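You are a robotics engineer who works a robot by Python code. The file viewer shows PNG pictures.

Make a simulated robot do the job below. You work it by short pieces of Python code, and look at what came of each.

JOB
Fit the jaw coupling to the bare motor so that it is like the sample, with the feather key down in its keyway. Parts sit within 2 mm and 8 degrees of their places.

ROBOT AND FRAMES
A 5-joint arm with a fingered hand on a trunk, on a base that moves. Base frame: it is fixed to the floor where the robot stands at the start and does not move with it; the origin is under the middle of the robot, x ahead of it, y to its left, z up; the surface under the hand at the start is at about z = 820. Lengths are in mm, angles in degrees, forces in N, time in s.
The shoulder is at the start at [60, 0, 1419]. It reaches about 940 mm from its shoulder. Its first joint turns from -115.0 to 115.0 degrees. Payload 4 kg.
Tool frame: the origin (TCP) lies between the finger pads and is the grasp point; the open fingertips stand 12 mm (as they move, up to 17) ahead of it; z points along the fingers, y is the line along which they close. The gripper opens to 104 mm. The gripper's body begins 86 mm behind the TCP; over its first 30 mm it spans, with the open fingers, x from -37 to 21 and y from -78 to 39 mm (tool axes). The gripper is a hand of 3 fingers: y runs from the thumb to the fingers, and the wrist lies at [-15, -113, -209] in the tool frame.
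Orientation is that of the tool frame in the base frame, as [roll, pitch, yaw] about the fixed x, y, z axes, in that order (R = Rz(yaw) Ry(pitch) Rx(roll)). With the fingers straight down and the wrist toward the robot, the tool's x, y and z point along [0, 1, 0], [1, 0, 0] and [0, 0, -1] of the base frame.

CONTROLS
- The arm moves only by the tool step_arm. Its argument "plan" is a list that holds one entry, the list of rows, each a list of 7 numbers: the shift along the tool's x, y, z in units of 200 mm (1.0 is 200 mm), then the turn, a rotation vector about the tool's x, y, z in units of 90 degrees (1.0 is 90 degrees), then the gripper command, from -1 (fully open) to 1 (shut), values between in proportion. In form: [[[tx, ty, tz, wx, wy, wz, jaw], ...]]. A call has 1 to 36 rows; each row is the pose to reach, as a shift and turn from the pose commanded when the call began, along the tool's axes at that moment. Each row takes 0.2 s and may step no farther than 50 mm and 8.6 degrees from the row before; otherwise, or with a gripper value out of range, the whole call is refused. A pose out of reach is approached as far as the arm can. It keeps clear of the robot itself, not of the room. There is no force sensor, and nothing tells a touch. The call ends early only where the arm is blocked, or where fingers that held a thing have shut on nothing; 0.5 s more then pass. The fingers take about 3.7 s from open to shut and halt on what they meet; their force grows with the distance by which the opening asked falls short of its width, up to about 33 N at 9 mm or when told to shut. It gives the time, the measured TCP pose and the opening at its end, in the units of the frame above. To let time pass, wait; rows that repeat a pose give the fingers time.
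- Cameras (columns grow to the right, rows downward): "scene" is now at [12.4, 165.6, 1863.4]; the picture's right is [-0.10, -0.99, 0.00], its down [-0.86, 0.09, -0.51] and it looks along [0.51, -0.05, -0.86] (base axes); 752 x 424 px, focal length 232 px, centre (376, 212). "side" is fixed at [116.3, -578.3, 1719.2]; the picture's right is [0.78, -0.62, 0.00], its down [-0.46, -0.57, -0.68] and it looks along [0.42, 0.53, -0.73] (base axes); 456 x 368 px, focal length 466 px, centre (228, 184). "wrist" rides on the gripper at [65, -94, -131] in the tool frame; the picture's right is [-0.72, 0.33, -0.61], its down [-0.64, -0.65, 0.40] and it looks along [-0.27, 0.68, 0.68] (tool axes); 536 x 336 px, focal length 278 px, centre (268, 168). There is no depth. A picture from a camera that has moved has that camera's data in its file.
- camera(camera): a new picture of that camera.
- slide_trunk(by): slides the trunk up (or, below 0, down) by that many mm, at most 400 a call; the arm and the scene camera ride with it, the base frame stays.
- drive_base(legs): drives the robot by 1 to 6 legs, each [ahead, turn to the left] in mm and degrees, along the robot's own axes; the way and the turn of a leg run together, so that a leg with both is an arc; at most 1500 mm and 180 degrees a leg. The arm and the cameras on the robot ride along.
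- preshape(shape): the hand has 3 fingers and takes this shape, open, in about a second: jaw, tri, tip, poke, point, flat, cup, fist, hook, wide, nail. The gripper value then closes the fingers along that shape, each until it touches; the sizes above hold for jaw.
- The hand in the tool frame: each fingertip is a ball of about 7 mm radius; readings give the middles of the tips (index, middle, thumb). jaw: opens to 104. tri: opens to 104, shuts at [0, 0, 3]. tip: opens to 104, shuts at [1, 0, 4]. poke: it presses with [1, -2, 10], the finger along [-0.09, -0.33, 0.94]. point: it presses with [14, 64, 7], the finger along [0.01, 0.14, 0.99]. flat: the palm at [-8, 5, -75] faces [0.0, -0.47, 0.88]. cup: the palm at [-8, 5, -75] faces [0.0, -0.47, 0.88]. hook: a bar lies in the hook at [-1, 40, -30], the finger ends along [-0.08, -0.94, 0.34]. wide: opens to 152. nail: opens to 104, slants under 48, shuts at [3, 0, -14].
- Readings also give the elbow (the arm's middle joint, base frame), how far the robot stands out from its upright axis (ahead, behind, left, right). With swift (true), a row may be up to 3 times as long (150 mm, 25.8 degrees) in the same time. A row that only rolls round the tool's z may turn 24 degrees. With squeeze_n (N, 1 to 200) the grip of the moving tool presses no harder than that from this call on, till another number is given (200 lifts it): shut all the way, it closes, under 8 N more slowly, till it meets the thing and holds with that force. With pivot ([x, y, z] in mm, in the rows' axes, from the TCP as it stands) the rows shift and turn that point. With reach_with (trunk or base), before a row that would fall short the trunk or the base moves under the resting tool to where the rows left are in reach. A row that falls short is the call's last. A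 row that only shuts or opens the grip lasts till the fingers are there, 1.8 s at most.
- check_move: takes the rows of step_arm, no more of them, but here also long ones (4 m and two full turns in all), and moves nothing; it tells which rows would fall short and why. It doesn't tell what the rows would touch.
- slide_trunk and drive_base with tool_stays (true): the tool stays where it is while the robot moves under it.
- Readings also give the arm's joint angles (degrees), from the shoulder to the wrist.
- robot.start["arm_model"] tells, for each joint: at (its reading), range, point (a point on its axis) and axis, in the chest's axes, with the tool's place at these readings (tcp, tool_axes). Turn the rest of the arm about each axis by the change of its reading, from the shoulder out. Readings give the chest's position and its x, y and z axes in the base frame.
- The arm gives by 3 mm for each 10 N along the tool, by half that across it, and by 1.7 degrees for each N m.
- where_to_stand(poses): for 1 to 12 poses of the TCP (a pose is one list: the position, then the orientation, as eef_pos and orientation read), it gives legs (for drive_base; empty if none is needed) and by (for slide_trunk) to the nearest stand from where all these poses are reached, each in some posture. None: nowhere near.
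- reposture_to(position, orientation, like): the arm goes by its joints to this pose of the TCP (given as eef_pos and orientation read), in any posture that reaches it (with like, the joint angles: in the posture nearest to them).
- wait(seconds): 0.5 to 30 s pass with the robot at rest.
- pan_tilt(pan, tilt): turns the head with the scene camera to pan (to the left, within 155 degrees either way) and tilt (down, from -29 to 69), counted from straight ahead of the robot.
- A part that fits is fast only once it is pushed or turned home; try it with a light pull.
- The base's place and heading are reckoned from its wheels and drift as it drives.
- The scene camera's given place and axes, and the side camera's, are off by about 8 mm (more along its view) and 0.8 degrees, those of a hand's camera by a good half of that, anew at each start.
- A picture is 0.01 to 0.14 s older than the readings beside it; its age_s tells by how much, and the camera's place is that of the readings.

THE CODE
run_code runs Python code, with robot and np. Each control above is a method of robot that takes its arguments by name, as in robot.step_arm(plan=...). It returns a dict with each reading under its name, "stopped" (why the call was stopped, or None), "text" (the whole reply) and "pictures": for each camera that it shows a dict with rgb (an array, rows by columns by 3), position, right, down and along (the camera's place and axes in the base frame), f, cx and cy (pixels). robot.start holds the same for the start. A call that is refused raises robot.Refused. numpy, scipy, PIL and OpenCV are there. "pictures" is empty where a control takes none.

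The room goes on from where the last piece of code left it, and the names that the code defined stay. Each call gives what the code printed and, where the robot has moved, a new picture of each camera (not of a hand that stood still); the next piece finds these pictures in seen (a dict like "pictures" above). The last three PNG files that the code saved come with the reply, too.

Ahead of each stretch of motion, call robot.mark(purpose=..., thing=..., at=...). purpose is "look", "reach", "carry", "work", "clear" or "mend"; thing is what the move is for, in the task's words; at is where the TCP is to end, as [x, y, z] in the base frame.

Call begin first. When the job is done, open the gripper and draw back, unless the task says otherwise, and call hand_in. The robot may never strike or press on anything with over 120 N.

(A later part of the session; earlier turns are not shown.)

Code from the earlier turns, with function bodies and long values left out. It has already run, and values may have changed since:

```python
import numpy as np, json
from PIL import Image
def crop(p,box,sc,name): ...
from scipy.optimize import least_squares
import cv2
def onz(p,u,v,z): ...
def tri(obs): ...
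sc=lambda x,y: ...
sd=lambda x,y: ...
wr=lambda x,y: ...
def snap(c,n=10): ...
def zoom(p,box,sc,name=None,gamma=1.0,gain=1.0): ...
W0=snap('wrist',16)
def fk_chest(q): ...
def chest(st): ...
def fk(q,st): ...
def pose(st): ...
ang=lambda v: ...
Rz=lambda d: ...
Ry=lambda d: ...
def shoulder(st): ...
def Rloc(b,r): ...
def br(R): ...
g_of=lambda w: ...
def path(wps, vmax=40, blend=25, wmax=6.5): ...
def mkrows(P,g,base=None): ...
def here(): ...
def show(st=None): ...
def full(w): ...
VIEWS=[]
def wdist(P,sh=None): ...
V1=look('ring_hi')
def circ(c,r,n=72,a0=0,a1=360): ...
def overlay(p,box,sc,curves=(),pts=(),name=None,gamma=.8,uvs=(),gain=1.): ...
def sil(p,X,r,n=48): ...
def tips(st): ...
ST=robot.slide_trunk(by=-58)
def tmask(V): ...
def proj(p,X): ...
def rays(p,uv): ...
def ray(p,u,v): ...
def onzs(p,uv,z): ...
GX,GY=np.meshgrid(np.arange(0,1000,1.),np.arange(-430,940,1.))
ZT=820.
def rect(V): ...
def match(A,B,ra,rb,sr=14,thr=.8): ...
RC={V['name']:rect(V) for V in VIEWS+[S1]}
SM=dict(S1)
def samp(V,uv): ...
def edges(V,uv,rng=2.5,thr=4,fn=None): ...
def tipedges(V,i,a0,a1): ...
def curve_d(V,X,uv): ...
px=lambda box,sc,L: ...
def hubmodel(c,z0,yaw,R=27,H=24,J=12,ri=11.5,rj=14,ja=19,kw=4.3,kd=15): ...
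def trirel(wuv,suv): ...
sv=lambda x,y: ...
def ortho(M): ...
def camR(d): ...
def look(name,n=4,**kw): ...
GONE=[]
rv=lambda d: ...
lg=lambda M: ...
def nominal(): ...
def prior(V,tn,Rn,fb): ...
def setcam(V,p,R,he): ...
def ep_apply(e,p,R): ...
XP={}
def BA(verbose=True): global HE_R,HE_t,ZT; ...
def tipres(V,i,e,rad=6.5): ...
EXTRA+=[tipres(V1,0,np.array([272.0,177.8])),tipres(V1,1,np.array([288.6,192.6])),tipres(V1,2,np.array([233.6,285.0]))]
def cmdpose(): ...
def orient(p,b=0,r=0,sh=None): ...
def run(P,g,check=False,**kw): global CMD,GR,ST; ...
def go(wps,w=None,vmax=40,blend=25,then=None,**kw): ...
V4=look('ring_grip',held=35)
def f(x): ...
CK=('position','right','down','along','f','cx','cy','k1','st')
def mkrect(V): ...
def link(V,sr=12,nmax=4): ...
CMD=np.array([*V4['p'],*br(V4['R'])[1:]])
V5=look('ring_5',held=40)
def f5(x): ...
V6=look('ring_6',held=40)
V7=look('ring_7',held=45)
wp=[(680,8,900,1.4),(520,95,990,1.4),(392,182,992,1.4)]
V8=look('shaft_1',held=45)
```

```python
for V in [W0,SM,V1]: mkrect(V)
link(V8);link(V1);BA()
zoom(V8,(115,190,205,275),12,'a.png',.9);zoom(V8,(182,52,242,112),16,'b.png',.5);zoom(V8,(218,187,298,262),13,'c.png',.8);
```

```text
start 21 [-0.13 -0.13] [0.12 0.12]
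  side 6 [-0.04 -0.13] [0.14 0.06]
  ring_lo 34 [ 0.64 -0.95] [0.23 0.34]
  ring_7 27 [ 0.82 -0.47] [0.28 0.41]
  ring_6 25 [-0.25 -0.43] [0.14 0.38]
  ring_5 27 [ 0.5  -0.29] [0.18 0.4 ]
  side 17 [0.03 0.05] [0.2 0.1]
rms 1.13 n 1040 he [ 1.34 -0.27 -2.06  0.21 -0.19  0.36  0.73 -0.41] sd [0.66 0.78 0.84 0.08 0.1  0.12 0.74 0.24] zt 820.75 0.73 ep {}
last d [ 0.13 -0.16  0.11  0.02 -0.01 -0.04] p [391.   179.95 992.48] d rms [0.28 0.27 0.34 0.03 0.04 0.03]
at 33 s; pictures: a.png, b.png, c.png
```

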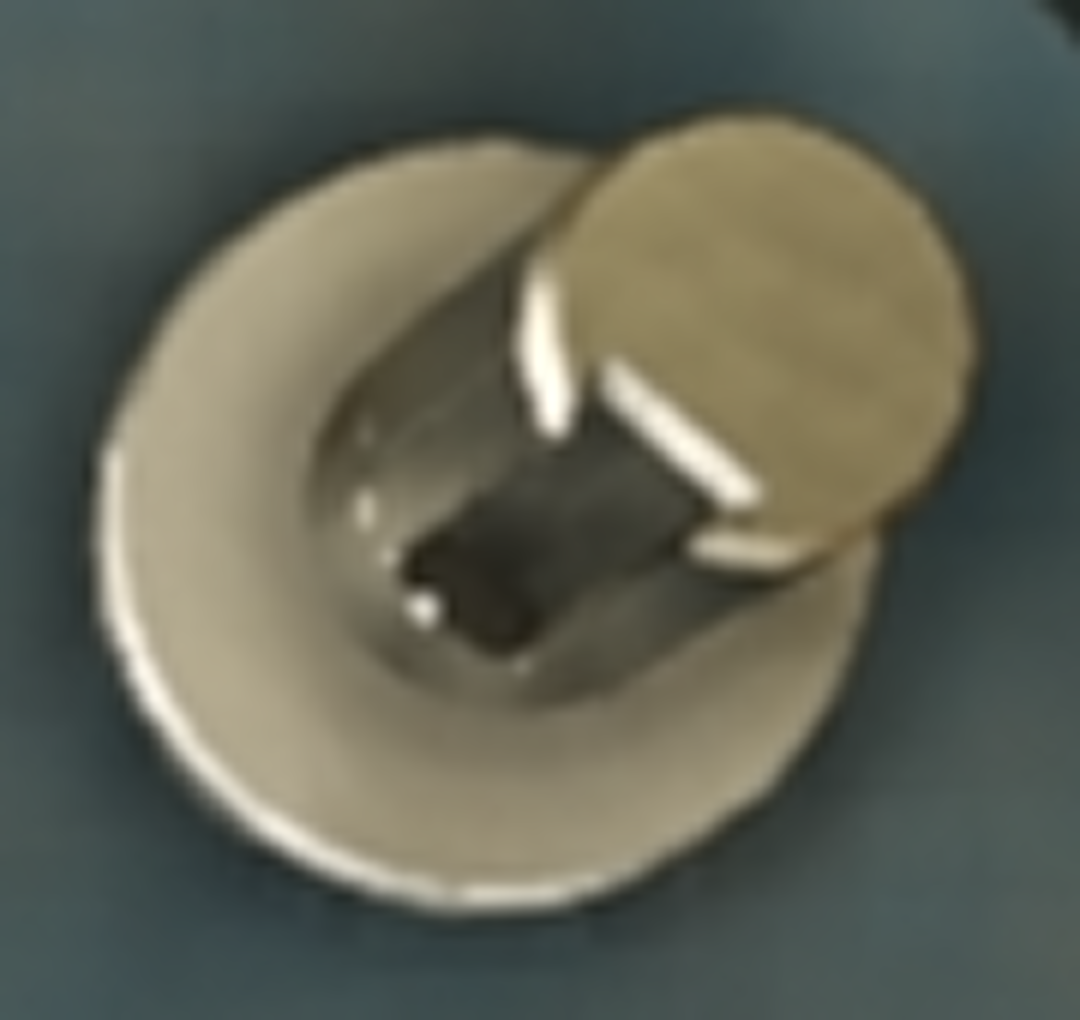

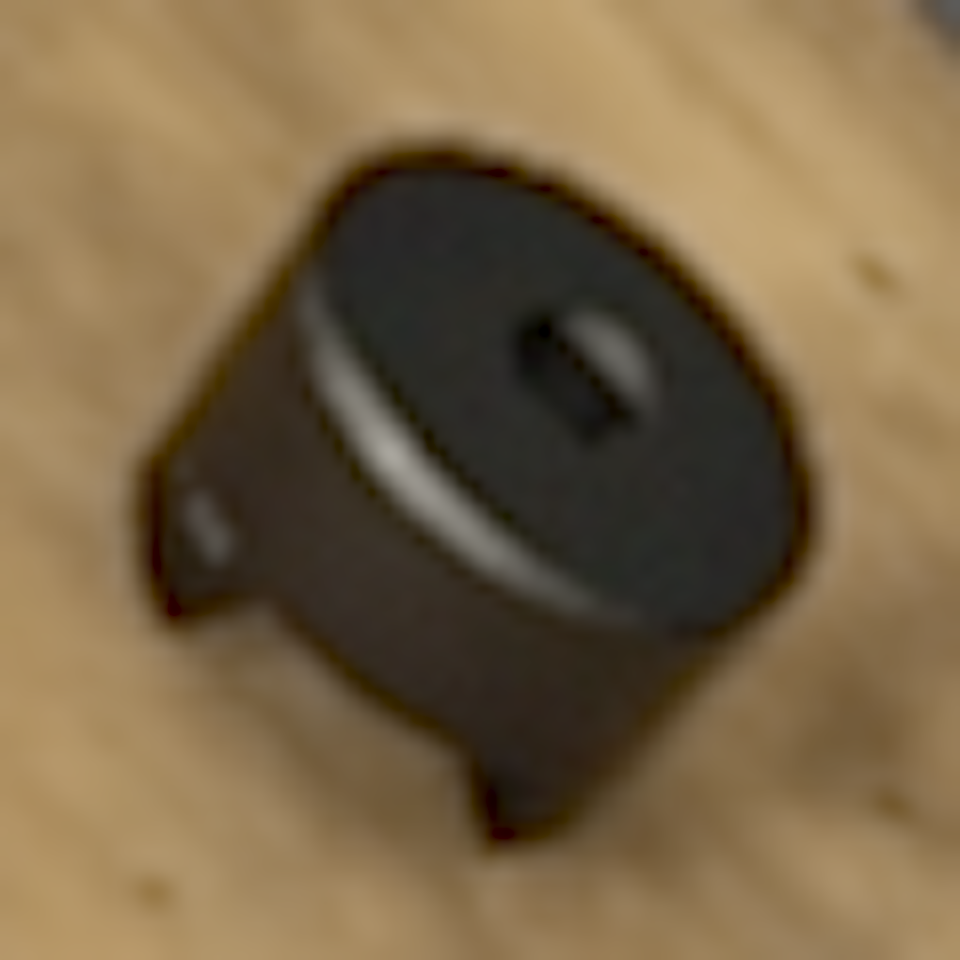

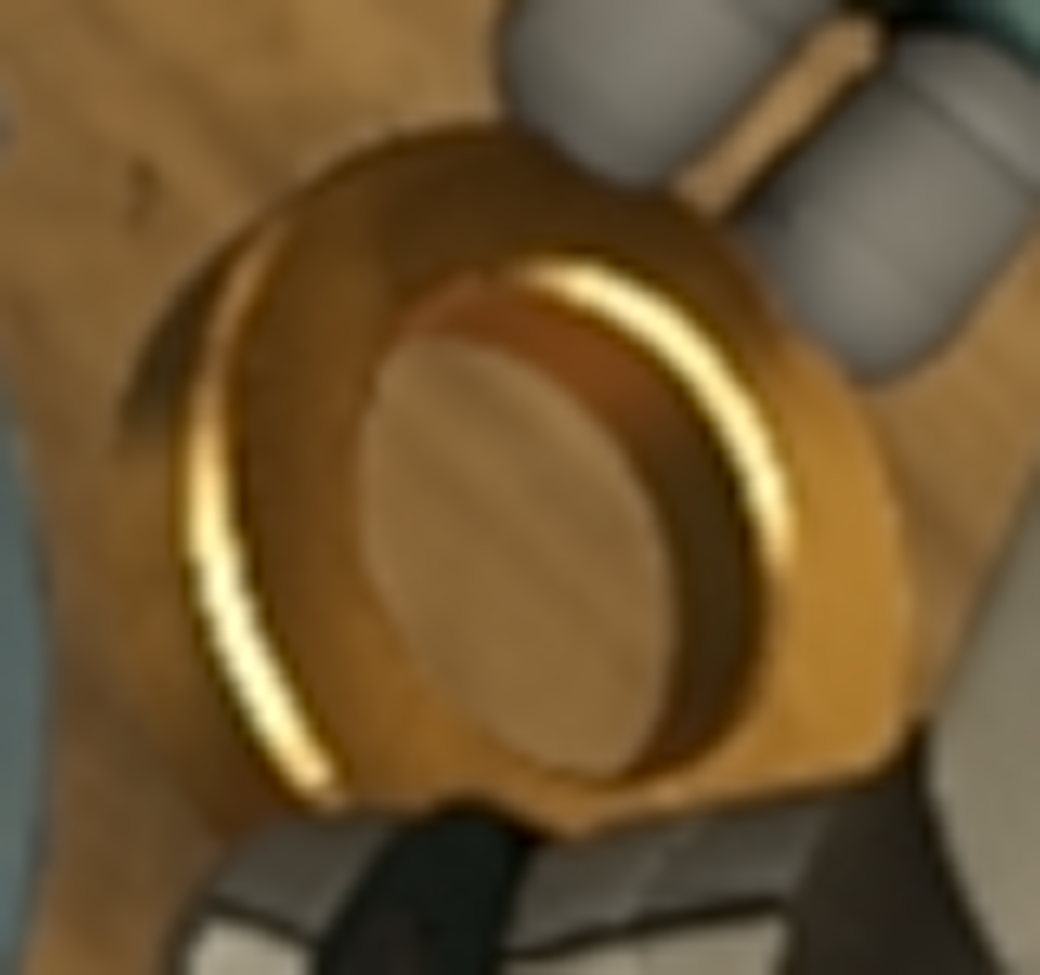

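```python
def mkrect(V):
    r=rect(V);r['cam']={k:V[k] for k in CK if k in V};r['zt']=ZT;RC[V['name']]=r
def match(A,B,ra,rb,sr=14,thr=.8):
    side=('st' not in A) or ('st' not in B);key='coarse' if side else 'fine';h=20 if side else 17
    m=cv2.erode((ra['m']&rb['m']).astype(np.uint8),np.ones((2*h+3,2*h+3),np.uint8));out=[]
    for i in range(h+sr,GX.shape[0]-h-sr-1,h+4):
        for j in range(h+sr,GX.shape[1]-h-sr-1,h+4):
            if not m[i,j]: continue
            t=ra[key][i-h:i+h+1,j-h:j+h+1];c=cv2.matchTemplate(rb[key][i-h-sr:i+h+sr+1,j-h-sr:j+h+sr+1],t,cv2.TM_CCOEFF_NORMED)
            y,x=np.unravel_index(c.argmax(),c.shape)
            if c[y,x]<thr or min(x,y)<1 or max(x,y)>2*sr-1: continue
            g=np.array([c[y,x+1]-c[y,x-1],c[y+1,x]-c[y-1,x]])/2;hxy=(c[y+1,x+1]+c[y-1,x-1]-c[y+1,x-1]-c[y-1,x+1])/4
            Hs=-np.array([[c[y,x+1]+c[y,x-1]-2*c[y,x],hxy],[hxy,c[y+1,x]+c[y-1,x]-2*c[y,x]]],float)
            if np.linalg.eigvalsh(Hs)[0]<.003: continue
            d=np.linalg.solve(Hs,g)
            if np.abs(d).max()>1.2: continue
            Xa=np.array([GX[i,j],GY[i,j],ra['zt']]);Xb=Xa+[x-sr+d[0],y-sr+d[1],rb['zt']-ra['zt']]
            L=np.linalg.cholesky(Hs/(max(1-c[y,x],0)+.02)*16).T
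            out.append([*proj(A,Xa),*proj(B,Xb),*L.ravel(),*(Xb-Xa)[:2]])
    return np.array(out)
MT={}
for V in VIEWS+[SM]: mkrect(V)
import io,contextlib
with contextlib.redirect_stdout(io.StringIO()):
    for V in VIEWS: link(V,nmax=2)
print({k:len(v) for k,v in MT.items()});BA()
b=(115,190)
s8=px(b,12,[(600,165),(680,120),(760,110),(850,140),(930,210),(975,330),(955,430),(900,510)])
c8=px(b,12,[(490,135),(340,172),(210,260),(875,580),(830,700),(720,822),(580,900)])
k8=px((0,0),2.5,[(360,411),(480,450),(540,540),(553,630),(510,730),(440,785),(255,438)])
b=(230,150)
s0=px(b,10,[(530,217),(680,335),(706,385),(504,235),(690,415)])
c0=px(b,10,[(240,379),(300,398),(520,630),(535,700),(500,748),(185,410)])
k0=px((0,0),2.5,[(575,421),(615,430),(655,455),(735,540),(552,428)])
def mot(V,c,k,s=None):
    def fn(P):
        o=[curve_d(V,circ((P['mx'],P['my'],P['zc']),P['rc']),c)/.5,curve_d(V,circ((P['mx'],P['my'],P['zk']),P['rk'],144),k)/.8]
        if s is not None:o.append(curve_d(V,circ((P['mx'],P['my'],P['zs']),P['rs']),s)/.5)
        return np.concatenate(o)
    return ([V['name']],fn)
XP.update(mx=359,my=209,zs=961,rs=11,zc=927,rc=21,zk=924,rk=52)
EXTRA+=[mot(V8,c8,k8,s8),mot(W0,c0,k0,s0)];BA()
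def motcurves(yaw=201,kw=4.3,kd=7.5):
    P=XP;c=(P['mx'],P['my']);r=P['rs'];e=np.sqrt(r*r-kw*kw)
    K=lambda z:np.array([[e,kw,z],[kd,kw,z],[kd,-kw,z],[e,-kw,z]])@Rz(yaw).T+[*c,0]
    return [circ((*c,P['zs']),r),circ((*c,P['zc']),P['rc']),circ((*c,P['zk']),P['rk']),circ((*c,P['zc']),r),K(P['zs']),K(P['zc']+10)]
overlay(V8,(115,190,205,275),12,motcurves(),name='a.png');overlay(W0,(230,150,320,240),10,motcurves(),name='b.png');
```

```text
{('ring_hi', 'side'): 31, ('ring_lo', 'ring_hi'): 42, ('ring_lo', 'side'): 24, ('ring_3', 'ring_hi'): 28, ('ring_3', 'ring_lo'): 28, ('ring_3', 'side'): 13, ('ring_grip', 'ring_hi'): 22, ('ring_grip', 'ring_3'): 22, ('ring_grip', 'side'): 9, ('ring_5', 'ring_hi'): 32, ('ring_5', 'ring_lo'): 32, ('ring_5', 'side'): 16, ('ring_6', 'ring_hi'): 32, ('ring_6', 'ring_lo'): 32, ('ring_6', 'side'): 17, ('ring_7', 'ring_hi'): 34, ('ring_7', 'ring_lo'): 32, ('ring_7', 'side'): 18, ('shaft_1', 'start'): 22, ('shaft_1', 'side'): 19}
rms 0.55 n 1016 he [ 2.01 -0.69 -3.42  0.29 -0.18  0.31  1.01 -0.16] sd [0.6  0.74 0.77 0.05 0.08 0.1  0.63 0.18] zt 820.35 0.7 ep {}
last d [ 0.13 -0.15 -0.02  0.02 -0.04 -0.02] p [391.01 179.96 992.36] d rms [0.31 0.24 0.19 0.03 0.02 0.02]
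rms 0.56 n 1054 he [ 2.03 -0.83 -3.45  0.28 -0.17  0.28  1.01 -0.15] sd [0.6  0.73 0.77 0.05 0.08 0.09 0.63 0.17] zt 820.37 0.7 ep {}
last d [ 0.12 -0.24 -0.    0.03 -0.03 -0.01] p [390.99 179.87 992.37] d rms [0.31 0.24 0.19 0.03 0.02 0.02]
{'mx': (358.28, 0.83), 'my': (209.2, 0.57), 'zs': (964.29, 0.76), 'rs': (11.85, 0.16), 'zc': (930.53, 0.77), 'rc': (22.06, 0.14), 'zk': (925.71, 0.92), 'rk': (53.85, 0.35)}
at 33 s; pictures: a.png, b.png
```

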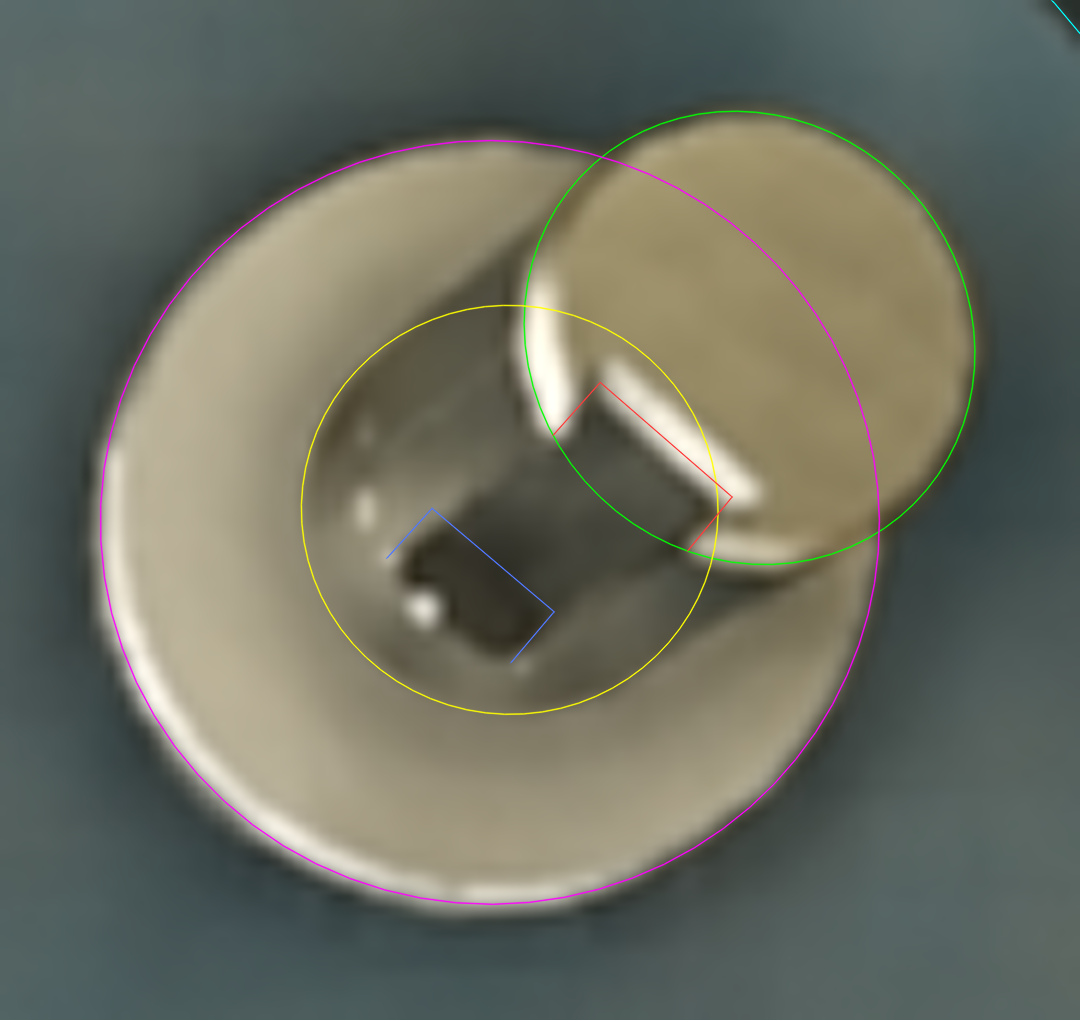

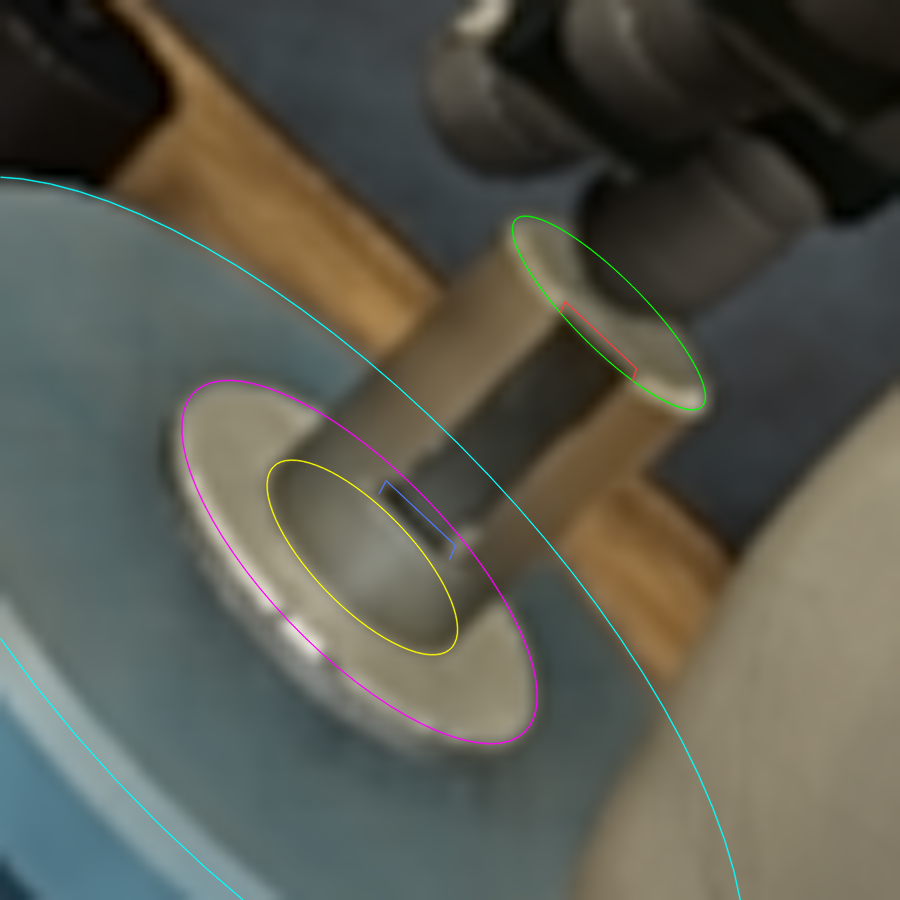

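```python
r=least_squares(f,[651,-11,707,-26,695,-3,19,11.5,8]);print(r.x,r.fun.std());RO,RI,RH=r.x[6:]
b=(218,187)
r8_top=px(b,13,[(460,122),(380,140),(300,190),(860,410),(900,510),(910,620),(897,735)])
r8_in=px(b,13,[(358,480),(375,380),(390,610),(470,725),(540,772)])
r8_inb=px(b,13,[(450,340),(550,385),(630,480),(675,590),(665,715)])
r8_bot=px(b,13,[(125,390),(165,295)])
def tcirc(V,c,n,r,h=0,N=72):
    n=np.array([n[0],n[1],-1.]);n/=np.linalg.norm(n);e1=np.cross([0,1,0],n);e1/=np.linalg.norm(e1);e2=np.cross(n,e1);t=np.linspace(0,2*np.pi,N)
    return V['p']+(np.array(c)+n*h+r*(np.outer(np.cos(t),e1)+np.outer(np.sin(t),e2)))@V['R'].T
z6=(V6['p'][2]-ZT);n6=V6['R'].T@[0,0,1];print(z6,n6*57.3)
def f8(x,wz=1):
    c=x[:3];n=x[3:5]/57.3
    return np.r_[curve_d(V8,tcirc(V8,c,n,RO,RH),r8_top),curve_d(V8,tcirc(V8,c,n,RI,RH),r8_in),curve_d(V8,tcirc(V8,c,n,RI),r8_inb),curve_d(V8,tcirc(V8,c,n,RO),r8_bot),(c[2]-z6)*wz,(x[3:5]-n6[:2]*57.3)*.1]
for wz in(0,1): r=least_squares(f8,[-2,0,12,0,0],args=(wz,));print(r.x,r.fun.std())
ringT=r.x.copy()
def place_tcp(tgt,off,b=0,r=0):
    p=np.array(tgt,float)
    for i in range(4): p=np.array(tgt)-orient(p,b,r)@off
    return p
def sh_top(dz=0): return np.array([XP['mx'],XP['my'],XP['zs']+dz])
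print(place_tcp(sh_top(4),ringT[:3],1.4))
```

```text
[650.79 -12.49 709.49 -27.28 689.95  -3.85  20.73  12.47   9.62] 0.48944926161998625
12.342824250014246 [  0.02   1.51 -57.28]
[-1.76 -1.98 10.89  2.9   1.12] 0.2677964763829347
[-2.33 -1.09 12.1   3.43  0.74] 0.28855465084198584
[357.68 211.59 980.41]
at 33 s; pictures: none, as the robot has not moved
```

```python
ringT[:3]=[-2.2,-1.3,11.9]
def off(): return VIEWS[-1]['p']-CMD[:3]
t=place_tcp(sh_top(4),ringT[:3],1.4)-off()
robot.mark(purpose='carry',thing='brass spacer ring',at=[358,211,943])
go([(t[0],t[1],t[2]+7,1.4),(*t,1.4)],vmax=14,blend=10)
V9=look('shaft_2',held=45);link(V9,nmax=2);BA()
def ringcurves(V):
    c=ringT[:3];n=ringT[3:]/57.3;return [tcirc(V,c,n,RO,RH),tcirc(V,c,n,RI)]
overlay(V9,(160,170,310,310),7,motcurves()[:4]+ringcurves(V9),name='a.png');print(V9['p']+V9['R']@ringT[:3]-sh_top())
```

```text
t 34.8 stop None tcp [359.8 212.6 979.6] psi,b,r [33.08  1.4  -0.16] w 35.7 tips [[5.7, 24.2, 4.2], [-10.8, 23.2, 3.8], [0.2, -26.7, 3.1]] q [-33.1, 51.6, 0.0, 141.0, 0.0, -51.1, -0.1] chest [1.0, 1.3, 1359.2] base [1.1, 4.4, -0.1]
err [ 0.86 -1.12 -0.25]
  shaft_1 50 [ 1.1  -2.17] [0.22 0.68]
  start 24 [ 0.91 -1.61] [0.29 0.3 ]
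  side 10 [ 1.49 -2.73] [0.32 0.43]
rms 0.57 n 1222 he [ 2.   -1.03 -3.32  0.27 -0.19  0.29  0.93 -0.04] sd [0.6  0.7  0.72 0.05 0.07 0.09 0.59 0.15] zt 820.22 0.66 ep {}
last d [-0.13 -0.06  0.29  0.02 -0.02  0.02] p [359.36 213.08 980.27] d rms [0.29 0.23 0.21 0.02 0.02 0.02]
{'mx': (358.14, 0.77), 'my': (209.1, 0.55), 'zs': (964.09, 0.74), 'rs': (11.85, 0.16), 'zc': (930.37, 0.75), 'rc': (22.04, 0.14), 'zk': (925.55, 0.9), 'rk': (53.81, 0.35)}
[1.59 1.59 4.25]
at 35 s; pictures: scene, wrist, side, a.png
```

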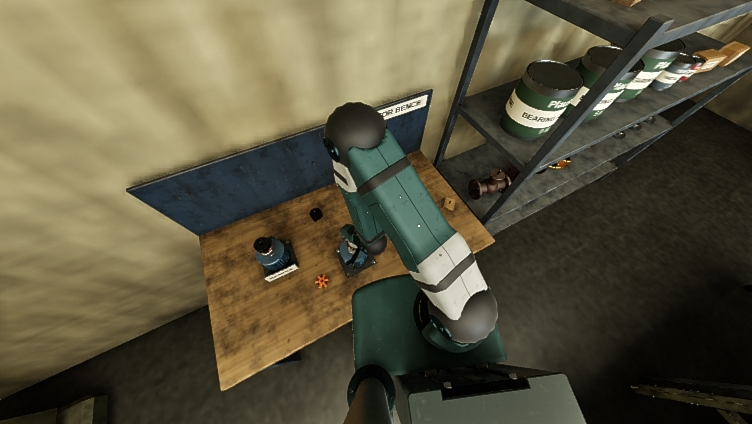

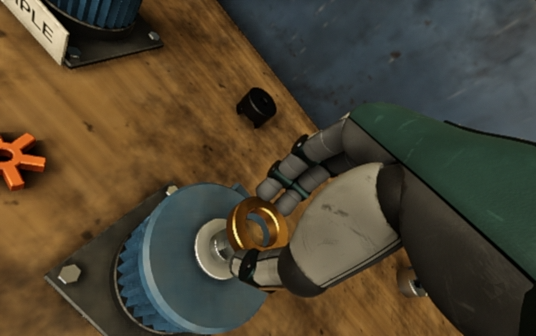

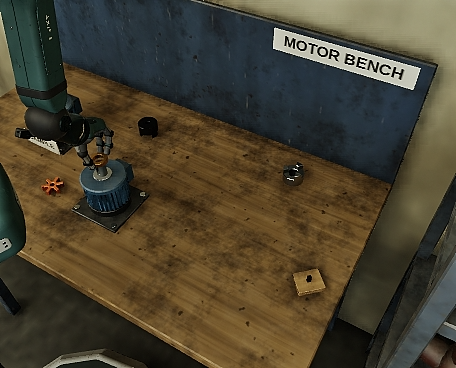

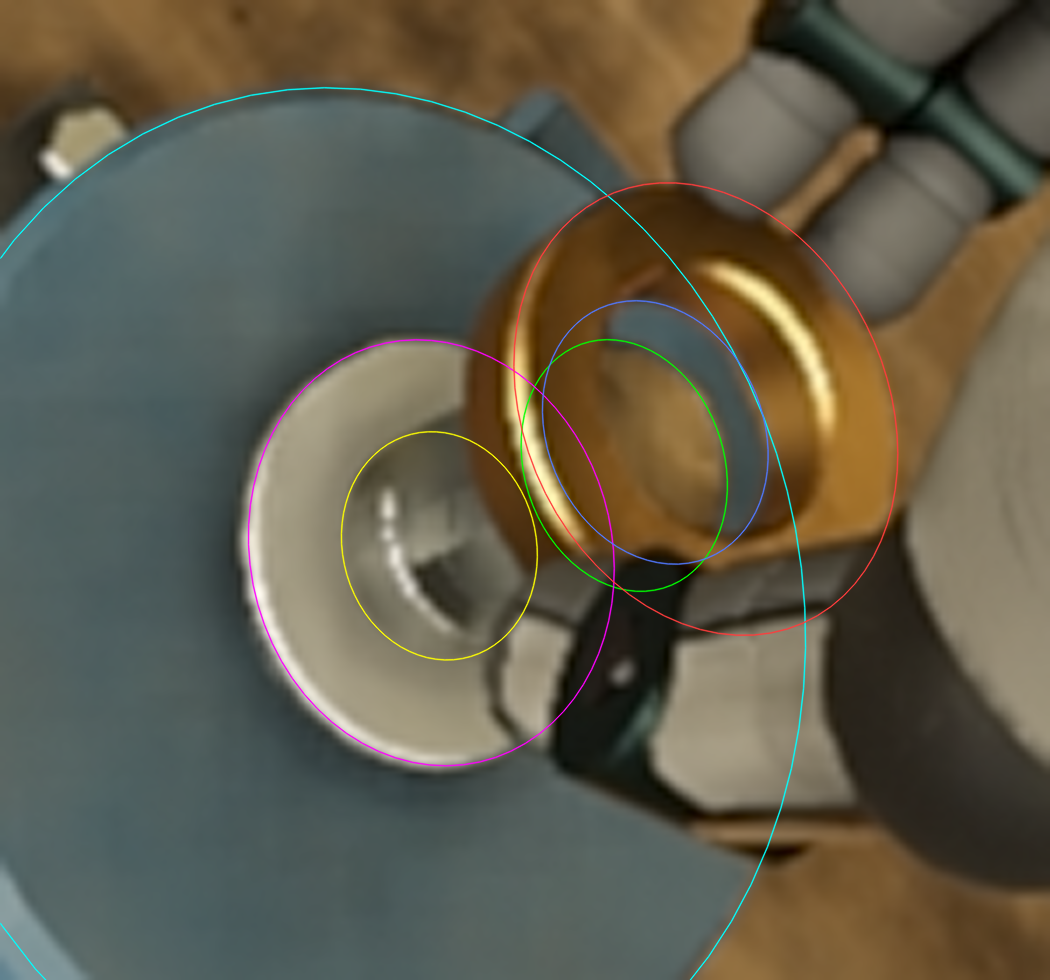

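```python
def rel(d,b=None,r=None): return (*(CMD[:3]+d),CMD[3] if b is None else b,CMD[4] if r is None else r)
go([rel([-1.6,-1.6,-2.7])],vmax=5)
V10=look('shaft_3',held=45);link(V10,nmax=2);BA()
overlay(V10,(160,170,310,310),7,motcurves()[:4]+ringcurves(V10),name='a.png');print(V10['p']+V10['R']@ringT[:3]-sh_top(),V10['p']-V9['p'])
```

```text
t 35.7 stop None tcp [358.6 211.  976.8] psi,b,r [33.08  1.4  -0.16] w 35.7 tips [[5.7, 24.2, 4.2], [-10.8, 23.2, 3.8], [0.2, -26.7, 3.1]] q [-33.1, 52.4, 0.0, 141.0, 0.0, -51.8, -0.1] chest [0.9, 1.3, 1359.2] base [1.1, 4.4, -0.1]
err [ 1.26 -1.12 -0.35]
  shaft_2 61 [-0.56  0.18] [0.17 0.16]
  shaft_1 49 [ 0.52 -1.99] [0.3  0.63]
  side 10 [ 1.06 -2.48] [0.3  0.46]
rms 0.56 n 1462 he [ 1.92 -0.96 -3.12  0.26 -0.2   0.31  0.91 -0.06] sd [0.6  0.68 0.71 0.05 0.07 0.08 0.58 0.14] zt 820.14 0.65 ep {}
last d [-0.38  0.08  0.01  0.05 -0.03 -0.  ] p [357.72 211.82 976.65] d rms [0.31 0.23 0.21 0.03 0.02 0.02]
{'mx': (358.37, 0.75), 'my': (209.04, 0.53), 'zs': (963.96, 0.73), 'rs': (11.84, 0.16), 'zc': (930.25, 0.74), 'rc': (22.03, 0.14), 'zk': (925.43, 0.89), 'rk': (53.79, 0.35)}
[-0.28  0.38  0.76] [-1.83 -1.17 -3.66]
at 36 s; pictures: scene, wrist, side, a.png
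```

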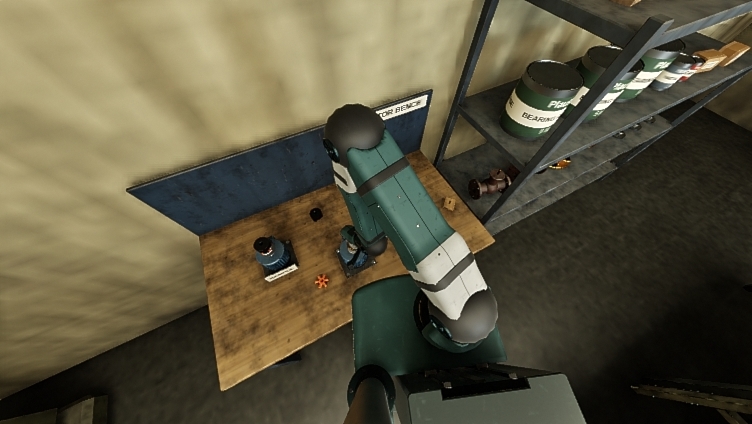

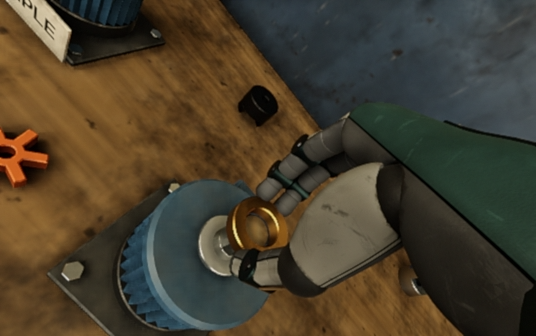

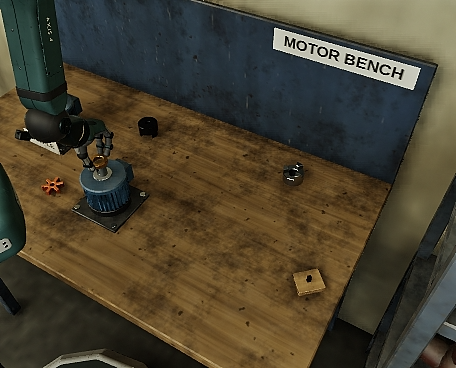

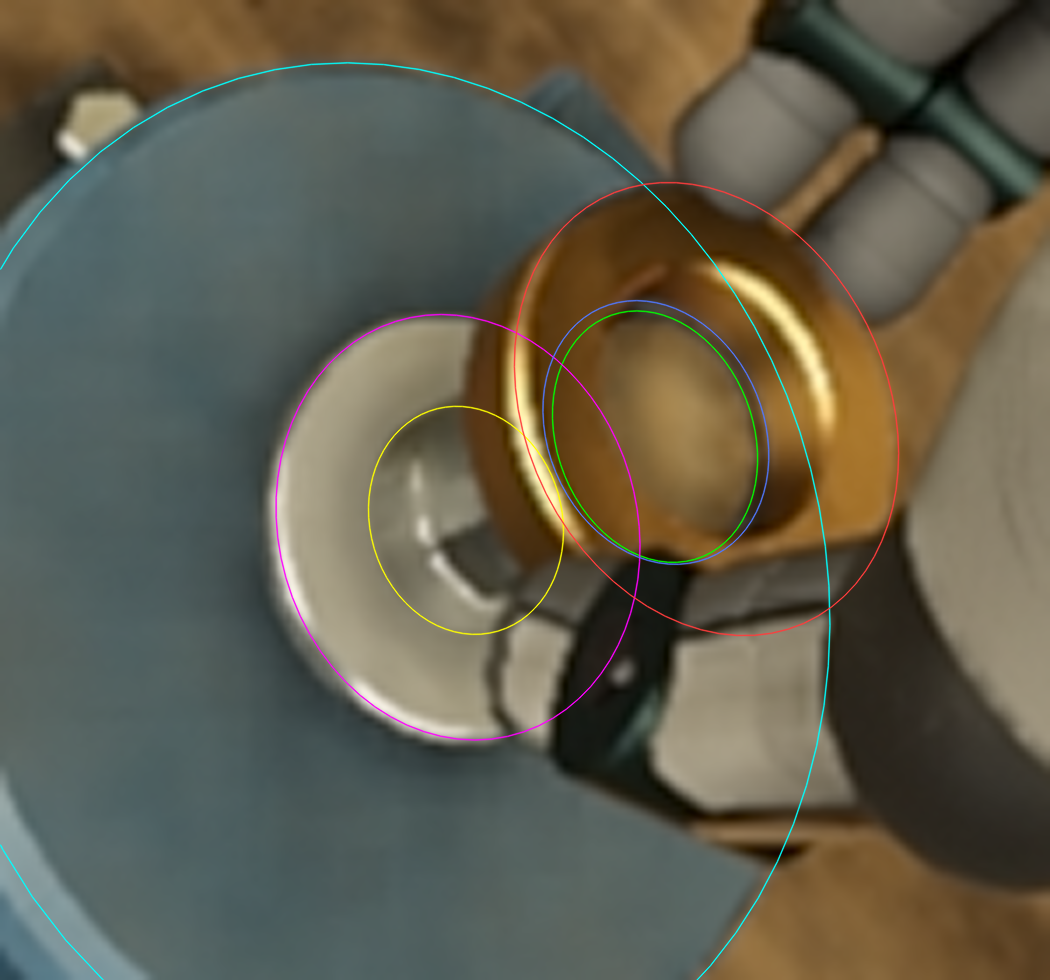

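```python
go([rel([0.1,-0.3,-6])],vmax=3)
V11=look('shaft_4',held=45);link(V11,nmax=1);BA()
overlay(V11,(160,170,310,310),7,motcurves()[:4]+ringcurves(V11),name='a.png');print(V11['p']+V11['R']@ringT[:3]-sh_top(),V11['p']-V10['p'])
```

```text
t 37.1 stop None tcp [358.1 211.2 972.1] psi,b,r [33.08  1.4  -0.16] w 34.7 tips [[5.7, 24.2, 4.2], [-10.8, 23.2, 3.8], [0.2, -26.7, 3.1]] q [-33.1, 53.4, 0.0, 140.4, 0.0, -52.3, -0.2] chest [0.9, 1.2, 1359.2] base [1.1, 4.4, -0.1]
err [ 0.66 -0.62  0.95]
  shaft_3 59 [-1.19 -1.22] [0.73 0.45]
  side 10 [-1.03 -4.58] [0.65 0.88]
rms 0.56 n 1600 he [ 1.91 -0.94 -3.08  0.28 -0.19  0.33  1.01 -0.05] sd [0.6  0.68 0.7  0.05 0.06 0.08 0.57 0.14] zt 820.09 0.64 ep {}
last d [-0.13 -0.22 -0.24 -0.01  0.04  0.  ] p [357.81 211.53 971.76] d rms [0.3  0.23 0.22 0.03 0.02 0.02]
{'mx': (358.48, 0.74), 'my': (209.11, 0.52), 'zs': (963.9, 0.73), 'rs': (11.85, 0.16), 'zc': (930.2, 0.74), 'rc': (22.04, 0.14), 'zk': (925.37, 0.89), 'rk': (53.8, 0.35)}
[-0.29  0.02 -4.07] [ 0.04 -0.33 -4.96]
at 37 s; pictures: scene, wrist, side, a.png
```

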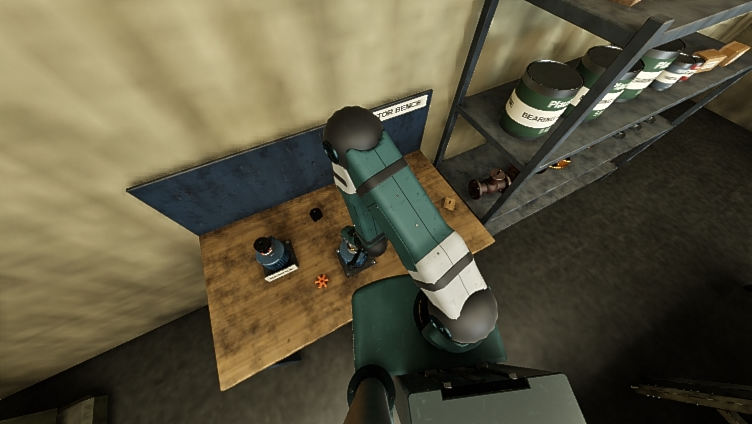

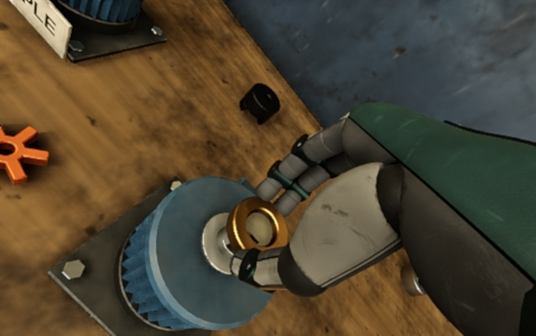

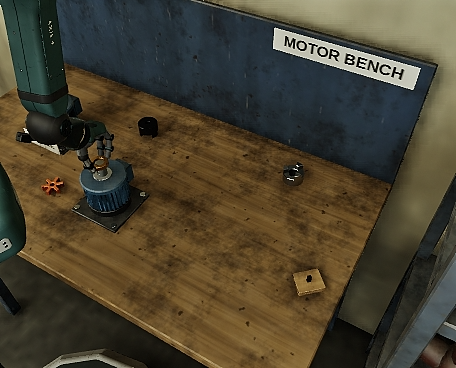

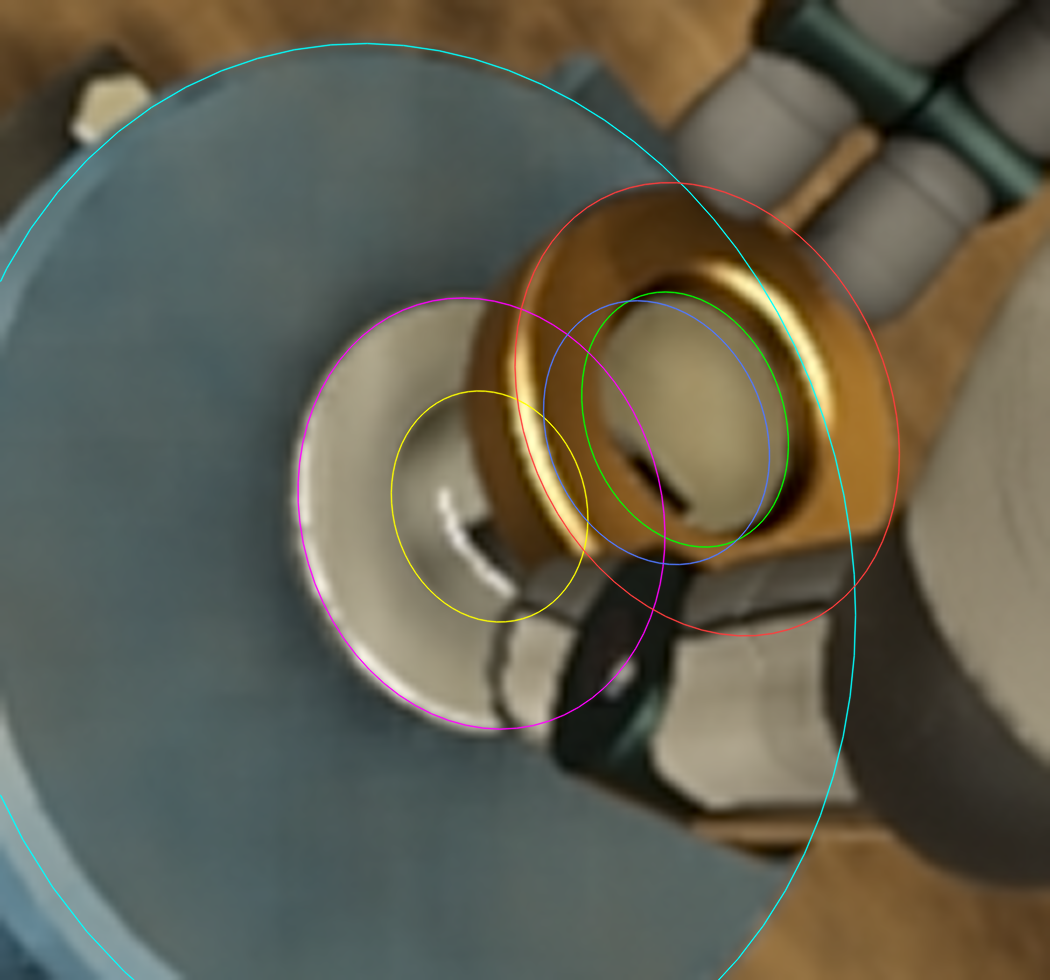

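```python
go([rel([0.1,0,-31])],vmax=7)
V12=look('ring_seat',held=45);link(V12,nmax=1);BA()
overlay(V12,(180,150,330,290),7,motcurves()[:4]+ringcurves(V12),name='a.png');print(V12['p']+V12['R']@ringT[:3]-sh_top(),V12['p']-V11['p'])
```

```text
t 38.7 stop None tcp [357.5 211.7 942.2] psi,b,r [33.08  1.5  -0.16] w 34.6 tips [[5.7, 24.2, 4.2], [-10.8, 23.2, 3.8], [-1.5, -26.6, 3.1]] q [-33.1, 59.6, 0.0, 137.0, 0.0, -55.1, -0.1] chest [0.6, 1.0, 1359.3] base [1.1, 4.4, -0.1]
err [-0.04 -0.12  2.05]
  shaft_4 53 [1.5  1.71] [0.37 0.22]
  side 7 [ 1.01 -2.36] [0.34 0.5 ]
rms 0.56 n 1720 he [ 1.89 -0.94 -3.14  0.28 -0.19  0.33  1.01 -0.05] sd [0.6  0.68 0.69 0.05 0.06 0.08 0.56 0.14] zt 820.12 0.64 ep {}
last d [ 0.2  -0.07 -0.07 -0.    0.03 -0.02] p [357.53 211.55 941.97] d rms [0.29 0.22 0.21 0.03 0.02 0.02]
{'mx': (358.44, 0.73), 'my': (209.1, 0.52), 'zs': (963.94, 0.73), 'rs': (11.85, 0.16), 'zc': (930.23, 0.74), 'rc': (22.04, 0.14), 'zk': (925.41, 0.89), 'rk': (53.8, 0.35)}
[ -0.52   0.05 -33.9 ] [ -0.23  -0.01 -29.83]
at 39 s; pictures: scene, wrist, side, a.png
```

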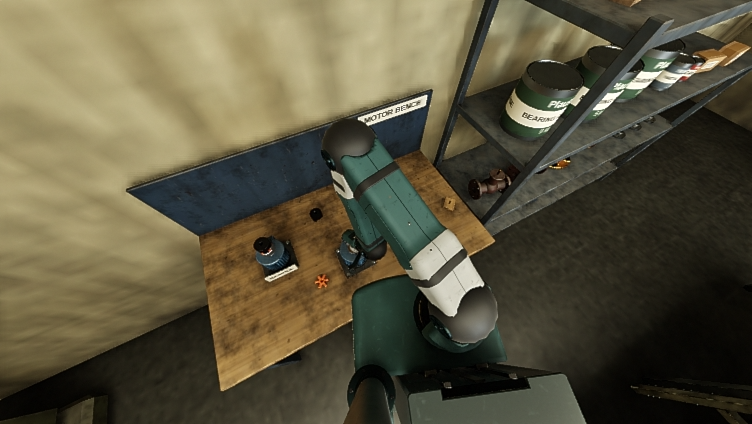

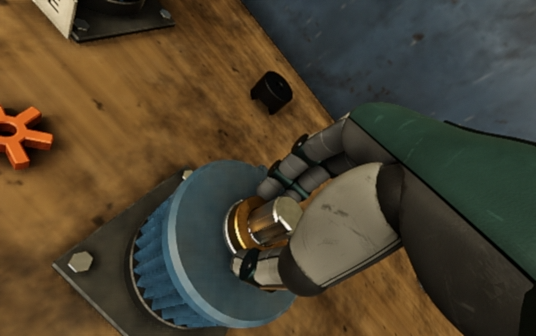

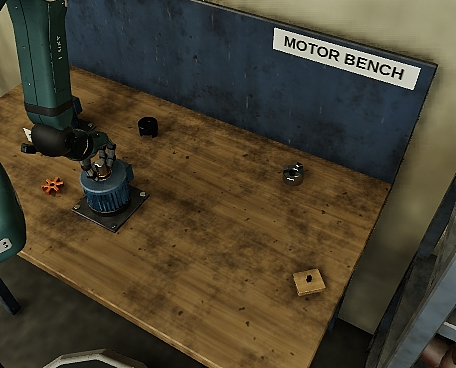

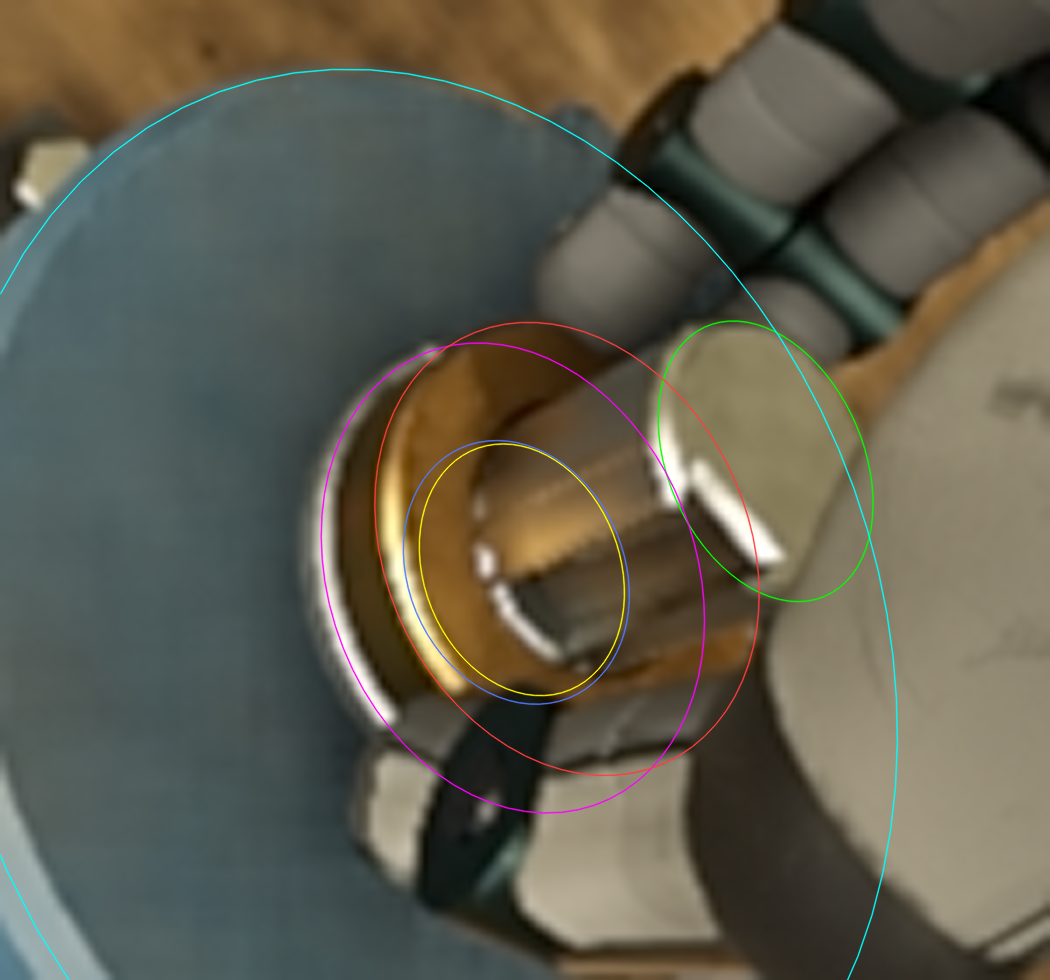

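```python
print(onz(SM,95,352,300),onz(SM,95,352,0),onz(SM,16,312,0))
wp=[rel([0,0,50]),(560,85,985,0),(768,-34,905,0)]
go(wp,w=70,blend=30,check=True)
go(wp+[(776,-17,838)],w=70,blend=30,check=True)
robot.mark(purpose='clear',thing='brass spacer ring',at=[358,212,990])
go([],then=[56])
robot.mark(purpose='reach',thing='steel coupling hub',at=[776,-17,838])
go(wp,w=70,blend=22,vmax=36)
GONE.append('ring')
V13=look('hub_1');link(V13,nmax=2);BA()
zoom(V13,(0,0,536,336),2.5,'a.png',.8);S=snap('side',2);zoom(S,(70,140,140,210),12,'b.png',.7);
```

```text
[159.96 156.09 300.  ] [169.8  309.81   0.  ] [  0.53 657.41   0.  ]
16 every row is in reach
fingertips at the last pose, as now bent (base frame): [[792.0, -30.0, 901.0], [791.0, -47.0, 901.0], [742.0, -34.0, 902.0]]
17 every row is in reach
fingertips at the last pose, as now bent (base frame): [[800.0, -13.0, 834.0], [800.0, -30.0, 834.0], [750.0, -17.0, 835.0]]
t 39.9 stop None tcp [356.6 212.2 940.4] psi,b,r [33.08  1.4  -0.16] w 55.7 tips [[5.6, 35.8, 4.5], [-10.9, 35.8, 4.6], [-0.5, -36.2, 3.6]] q [-33.1, 59.9, 0.0, 136.8, 0.0, -55.2, -0.1] chest [0.8, 1.2, 1359.2] base [1.1, 4.4, -0.1]
err [-0.94  0.38  0.25]
t 43.9 stop None tcp [767.3 -34.2 904.8] psi,b,r [-4.03 -0.1  -0.16] w 69.7 tips [[5.5, 42.0, 3.7], [-10.7, 40.6, 3.6], [0.2, -43.3, 2.9]] q [4.0, 82.7, 0.0, 58.0, 0.0, 2.3, -0.1] chest [0.8, 1.1, 1359.2] base [1.1, 4.4, -0.1]
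err [-0.7 -0.2 -0.2]
  ring_hi 12 [ 0.74 -0.43] [0.29 0.35]
  ring_lo 12 [-1.06 -0.56] [0.17 0.34]
  side 2 [-1.08 -0.54] [0.12 0.05]
rms 0.56 n 1772 he [ 1.99 -0.96 -3.13  0.27 -0.18  0.3   0.91 -0.02] sd [0.59 0.67 0.69 0.04 0.06 0.08 0.55 0.13] zt 820.19 0.63 ep {}
last d [ 0.06 -0.35 -0.42 -0.04  0.01 -0.04] p [766.98 -34.64 904.59] d rms [0.28 0.23 0.24 0.03 0.02 0.02]
{'mx': (358.28, 0.72), 'my': (209.22, 0.52), 'zs': (964.0, 0.73), 'rs': (11.84, 0.16), 'zc': (930.29, 0.73), 'rc': (22.04, 0.14), 'zk': (925.48, 0.89), 'rk': (53.8, 0.35)}
at 44 s; pictures: scene, wrist, side, a.png, b.png
```

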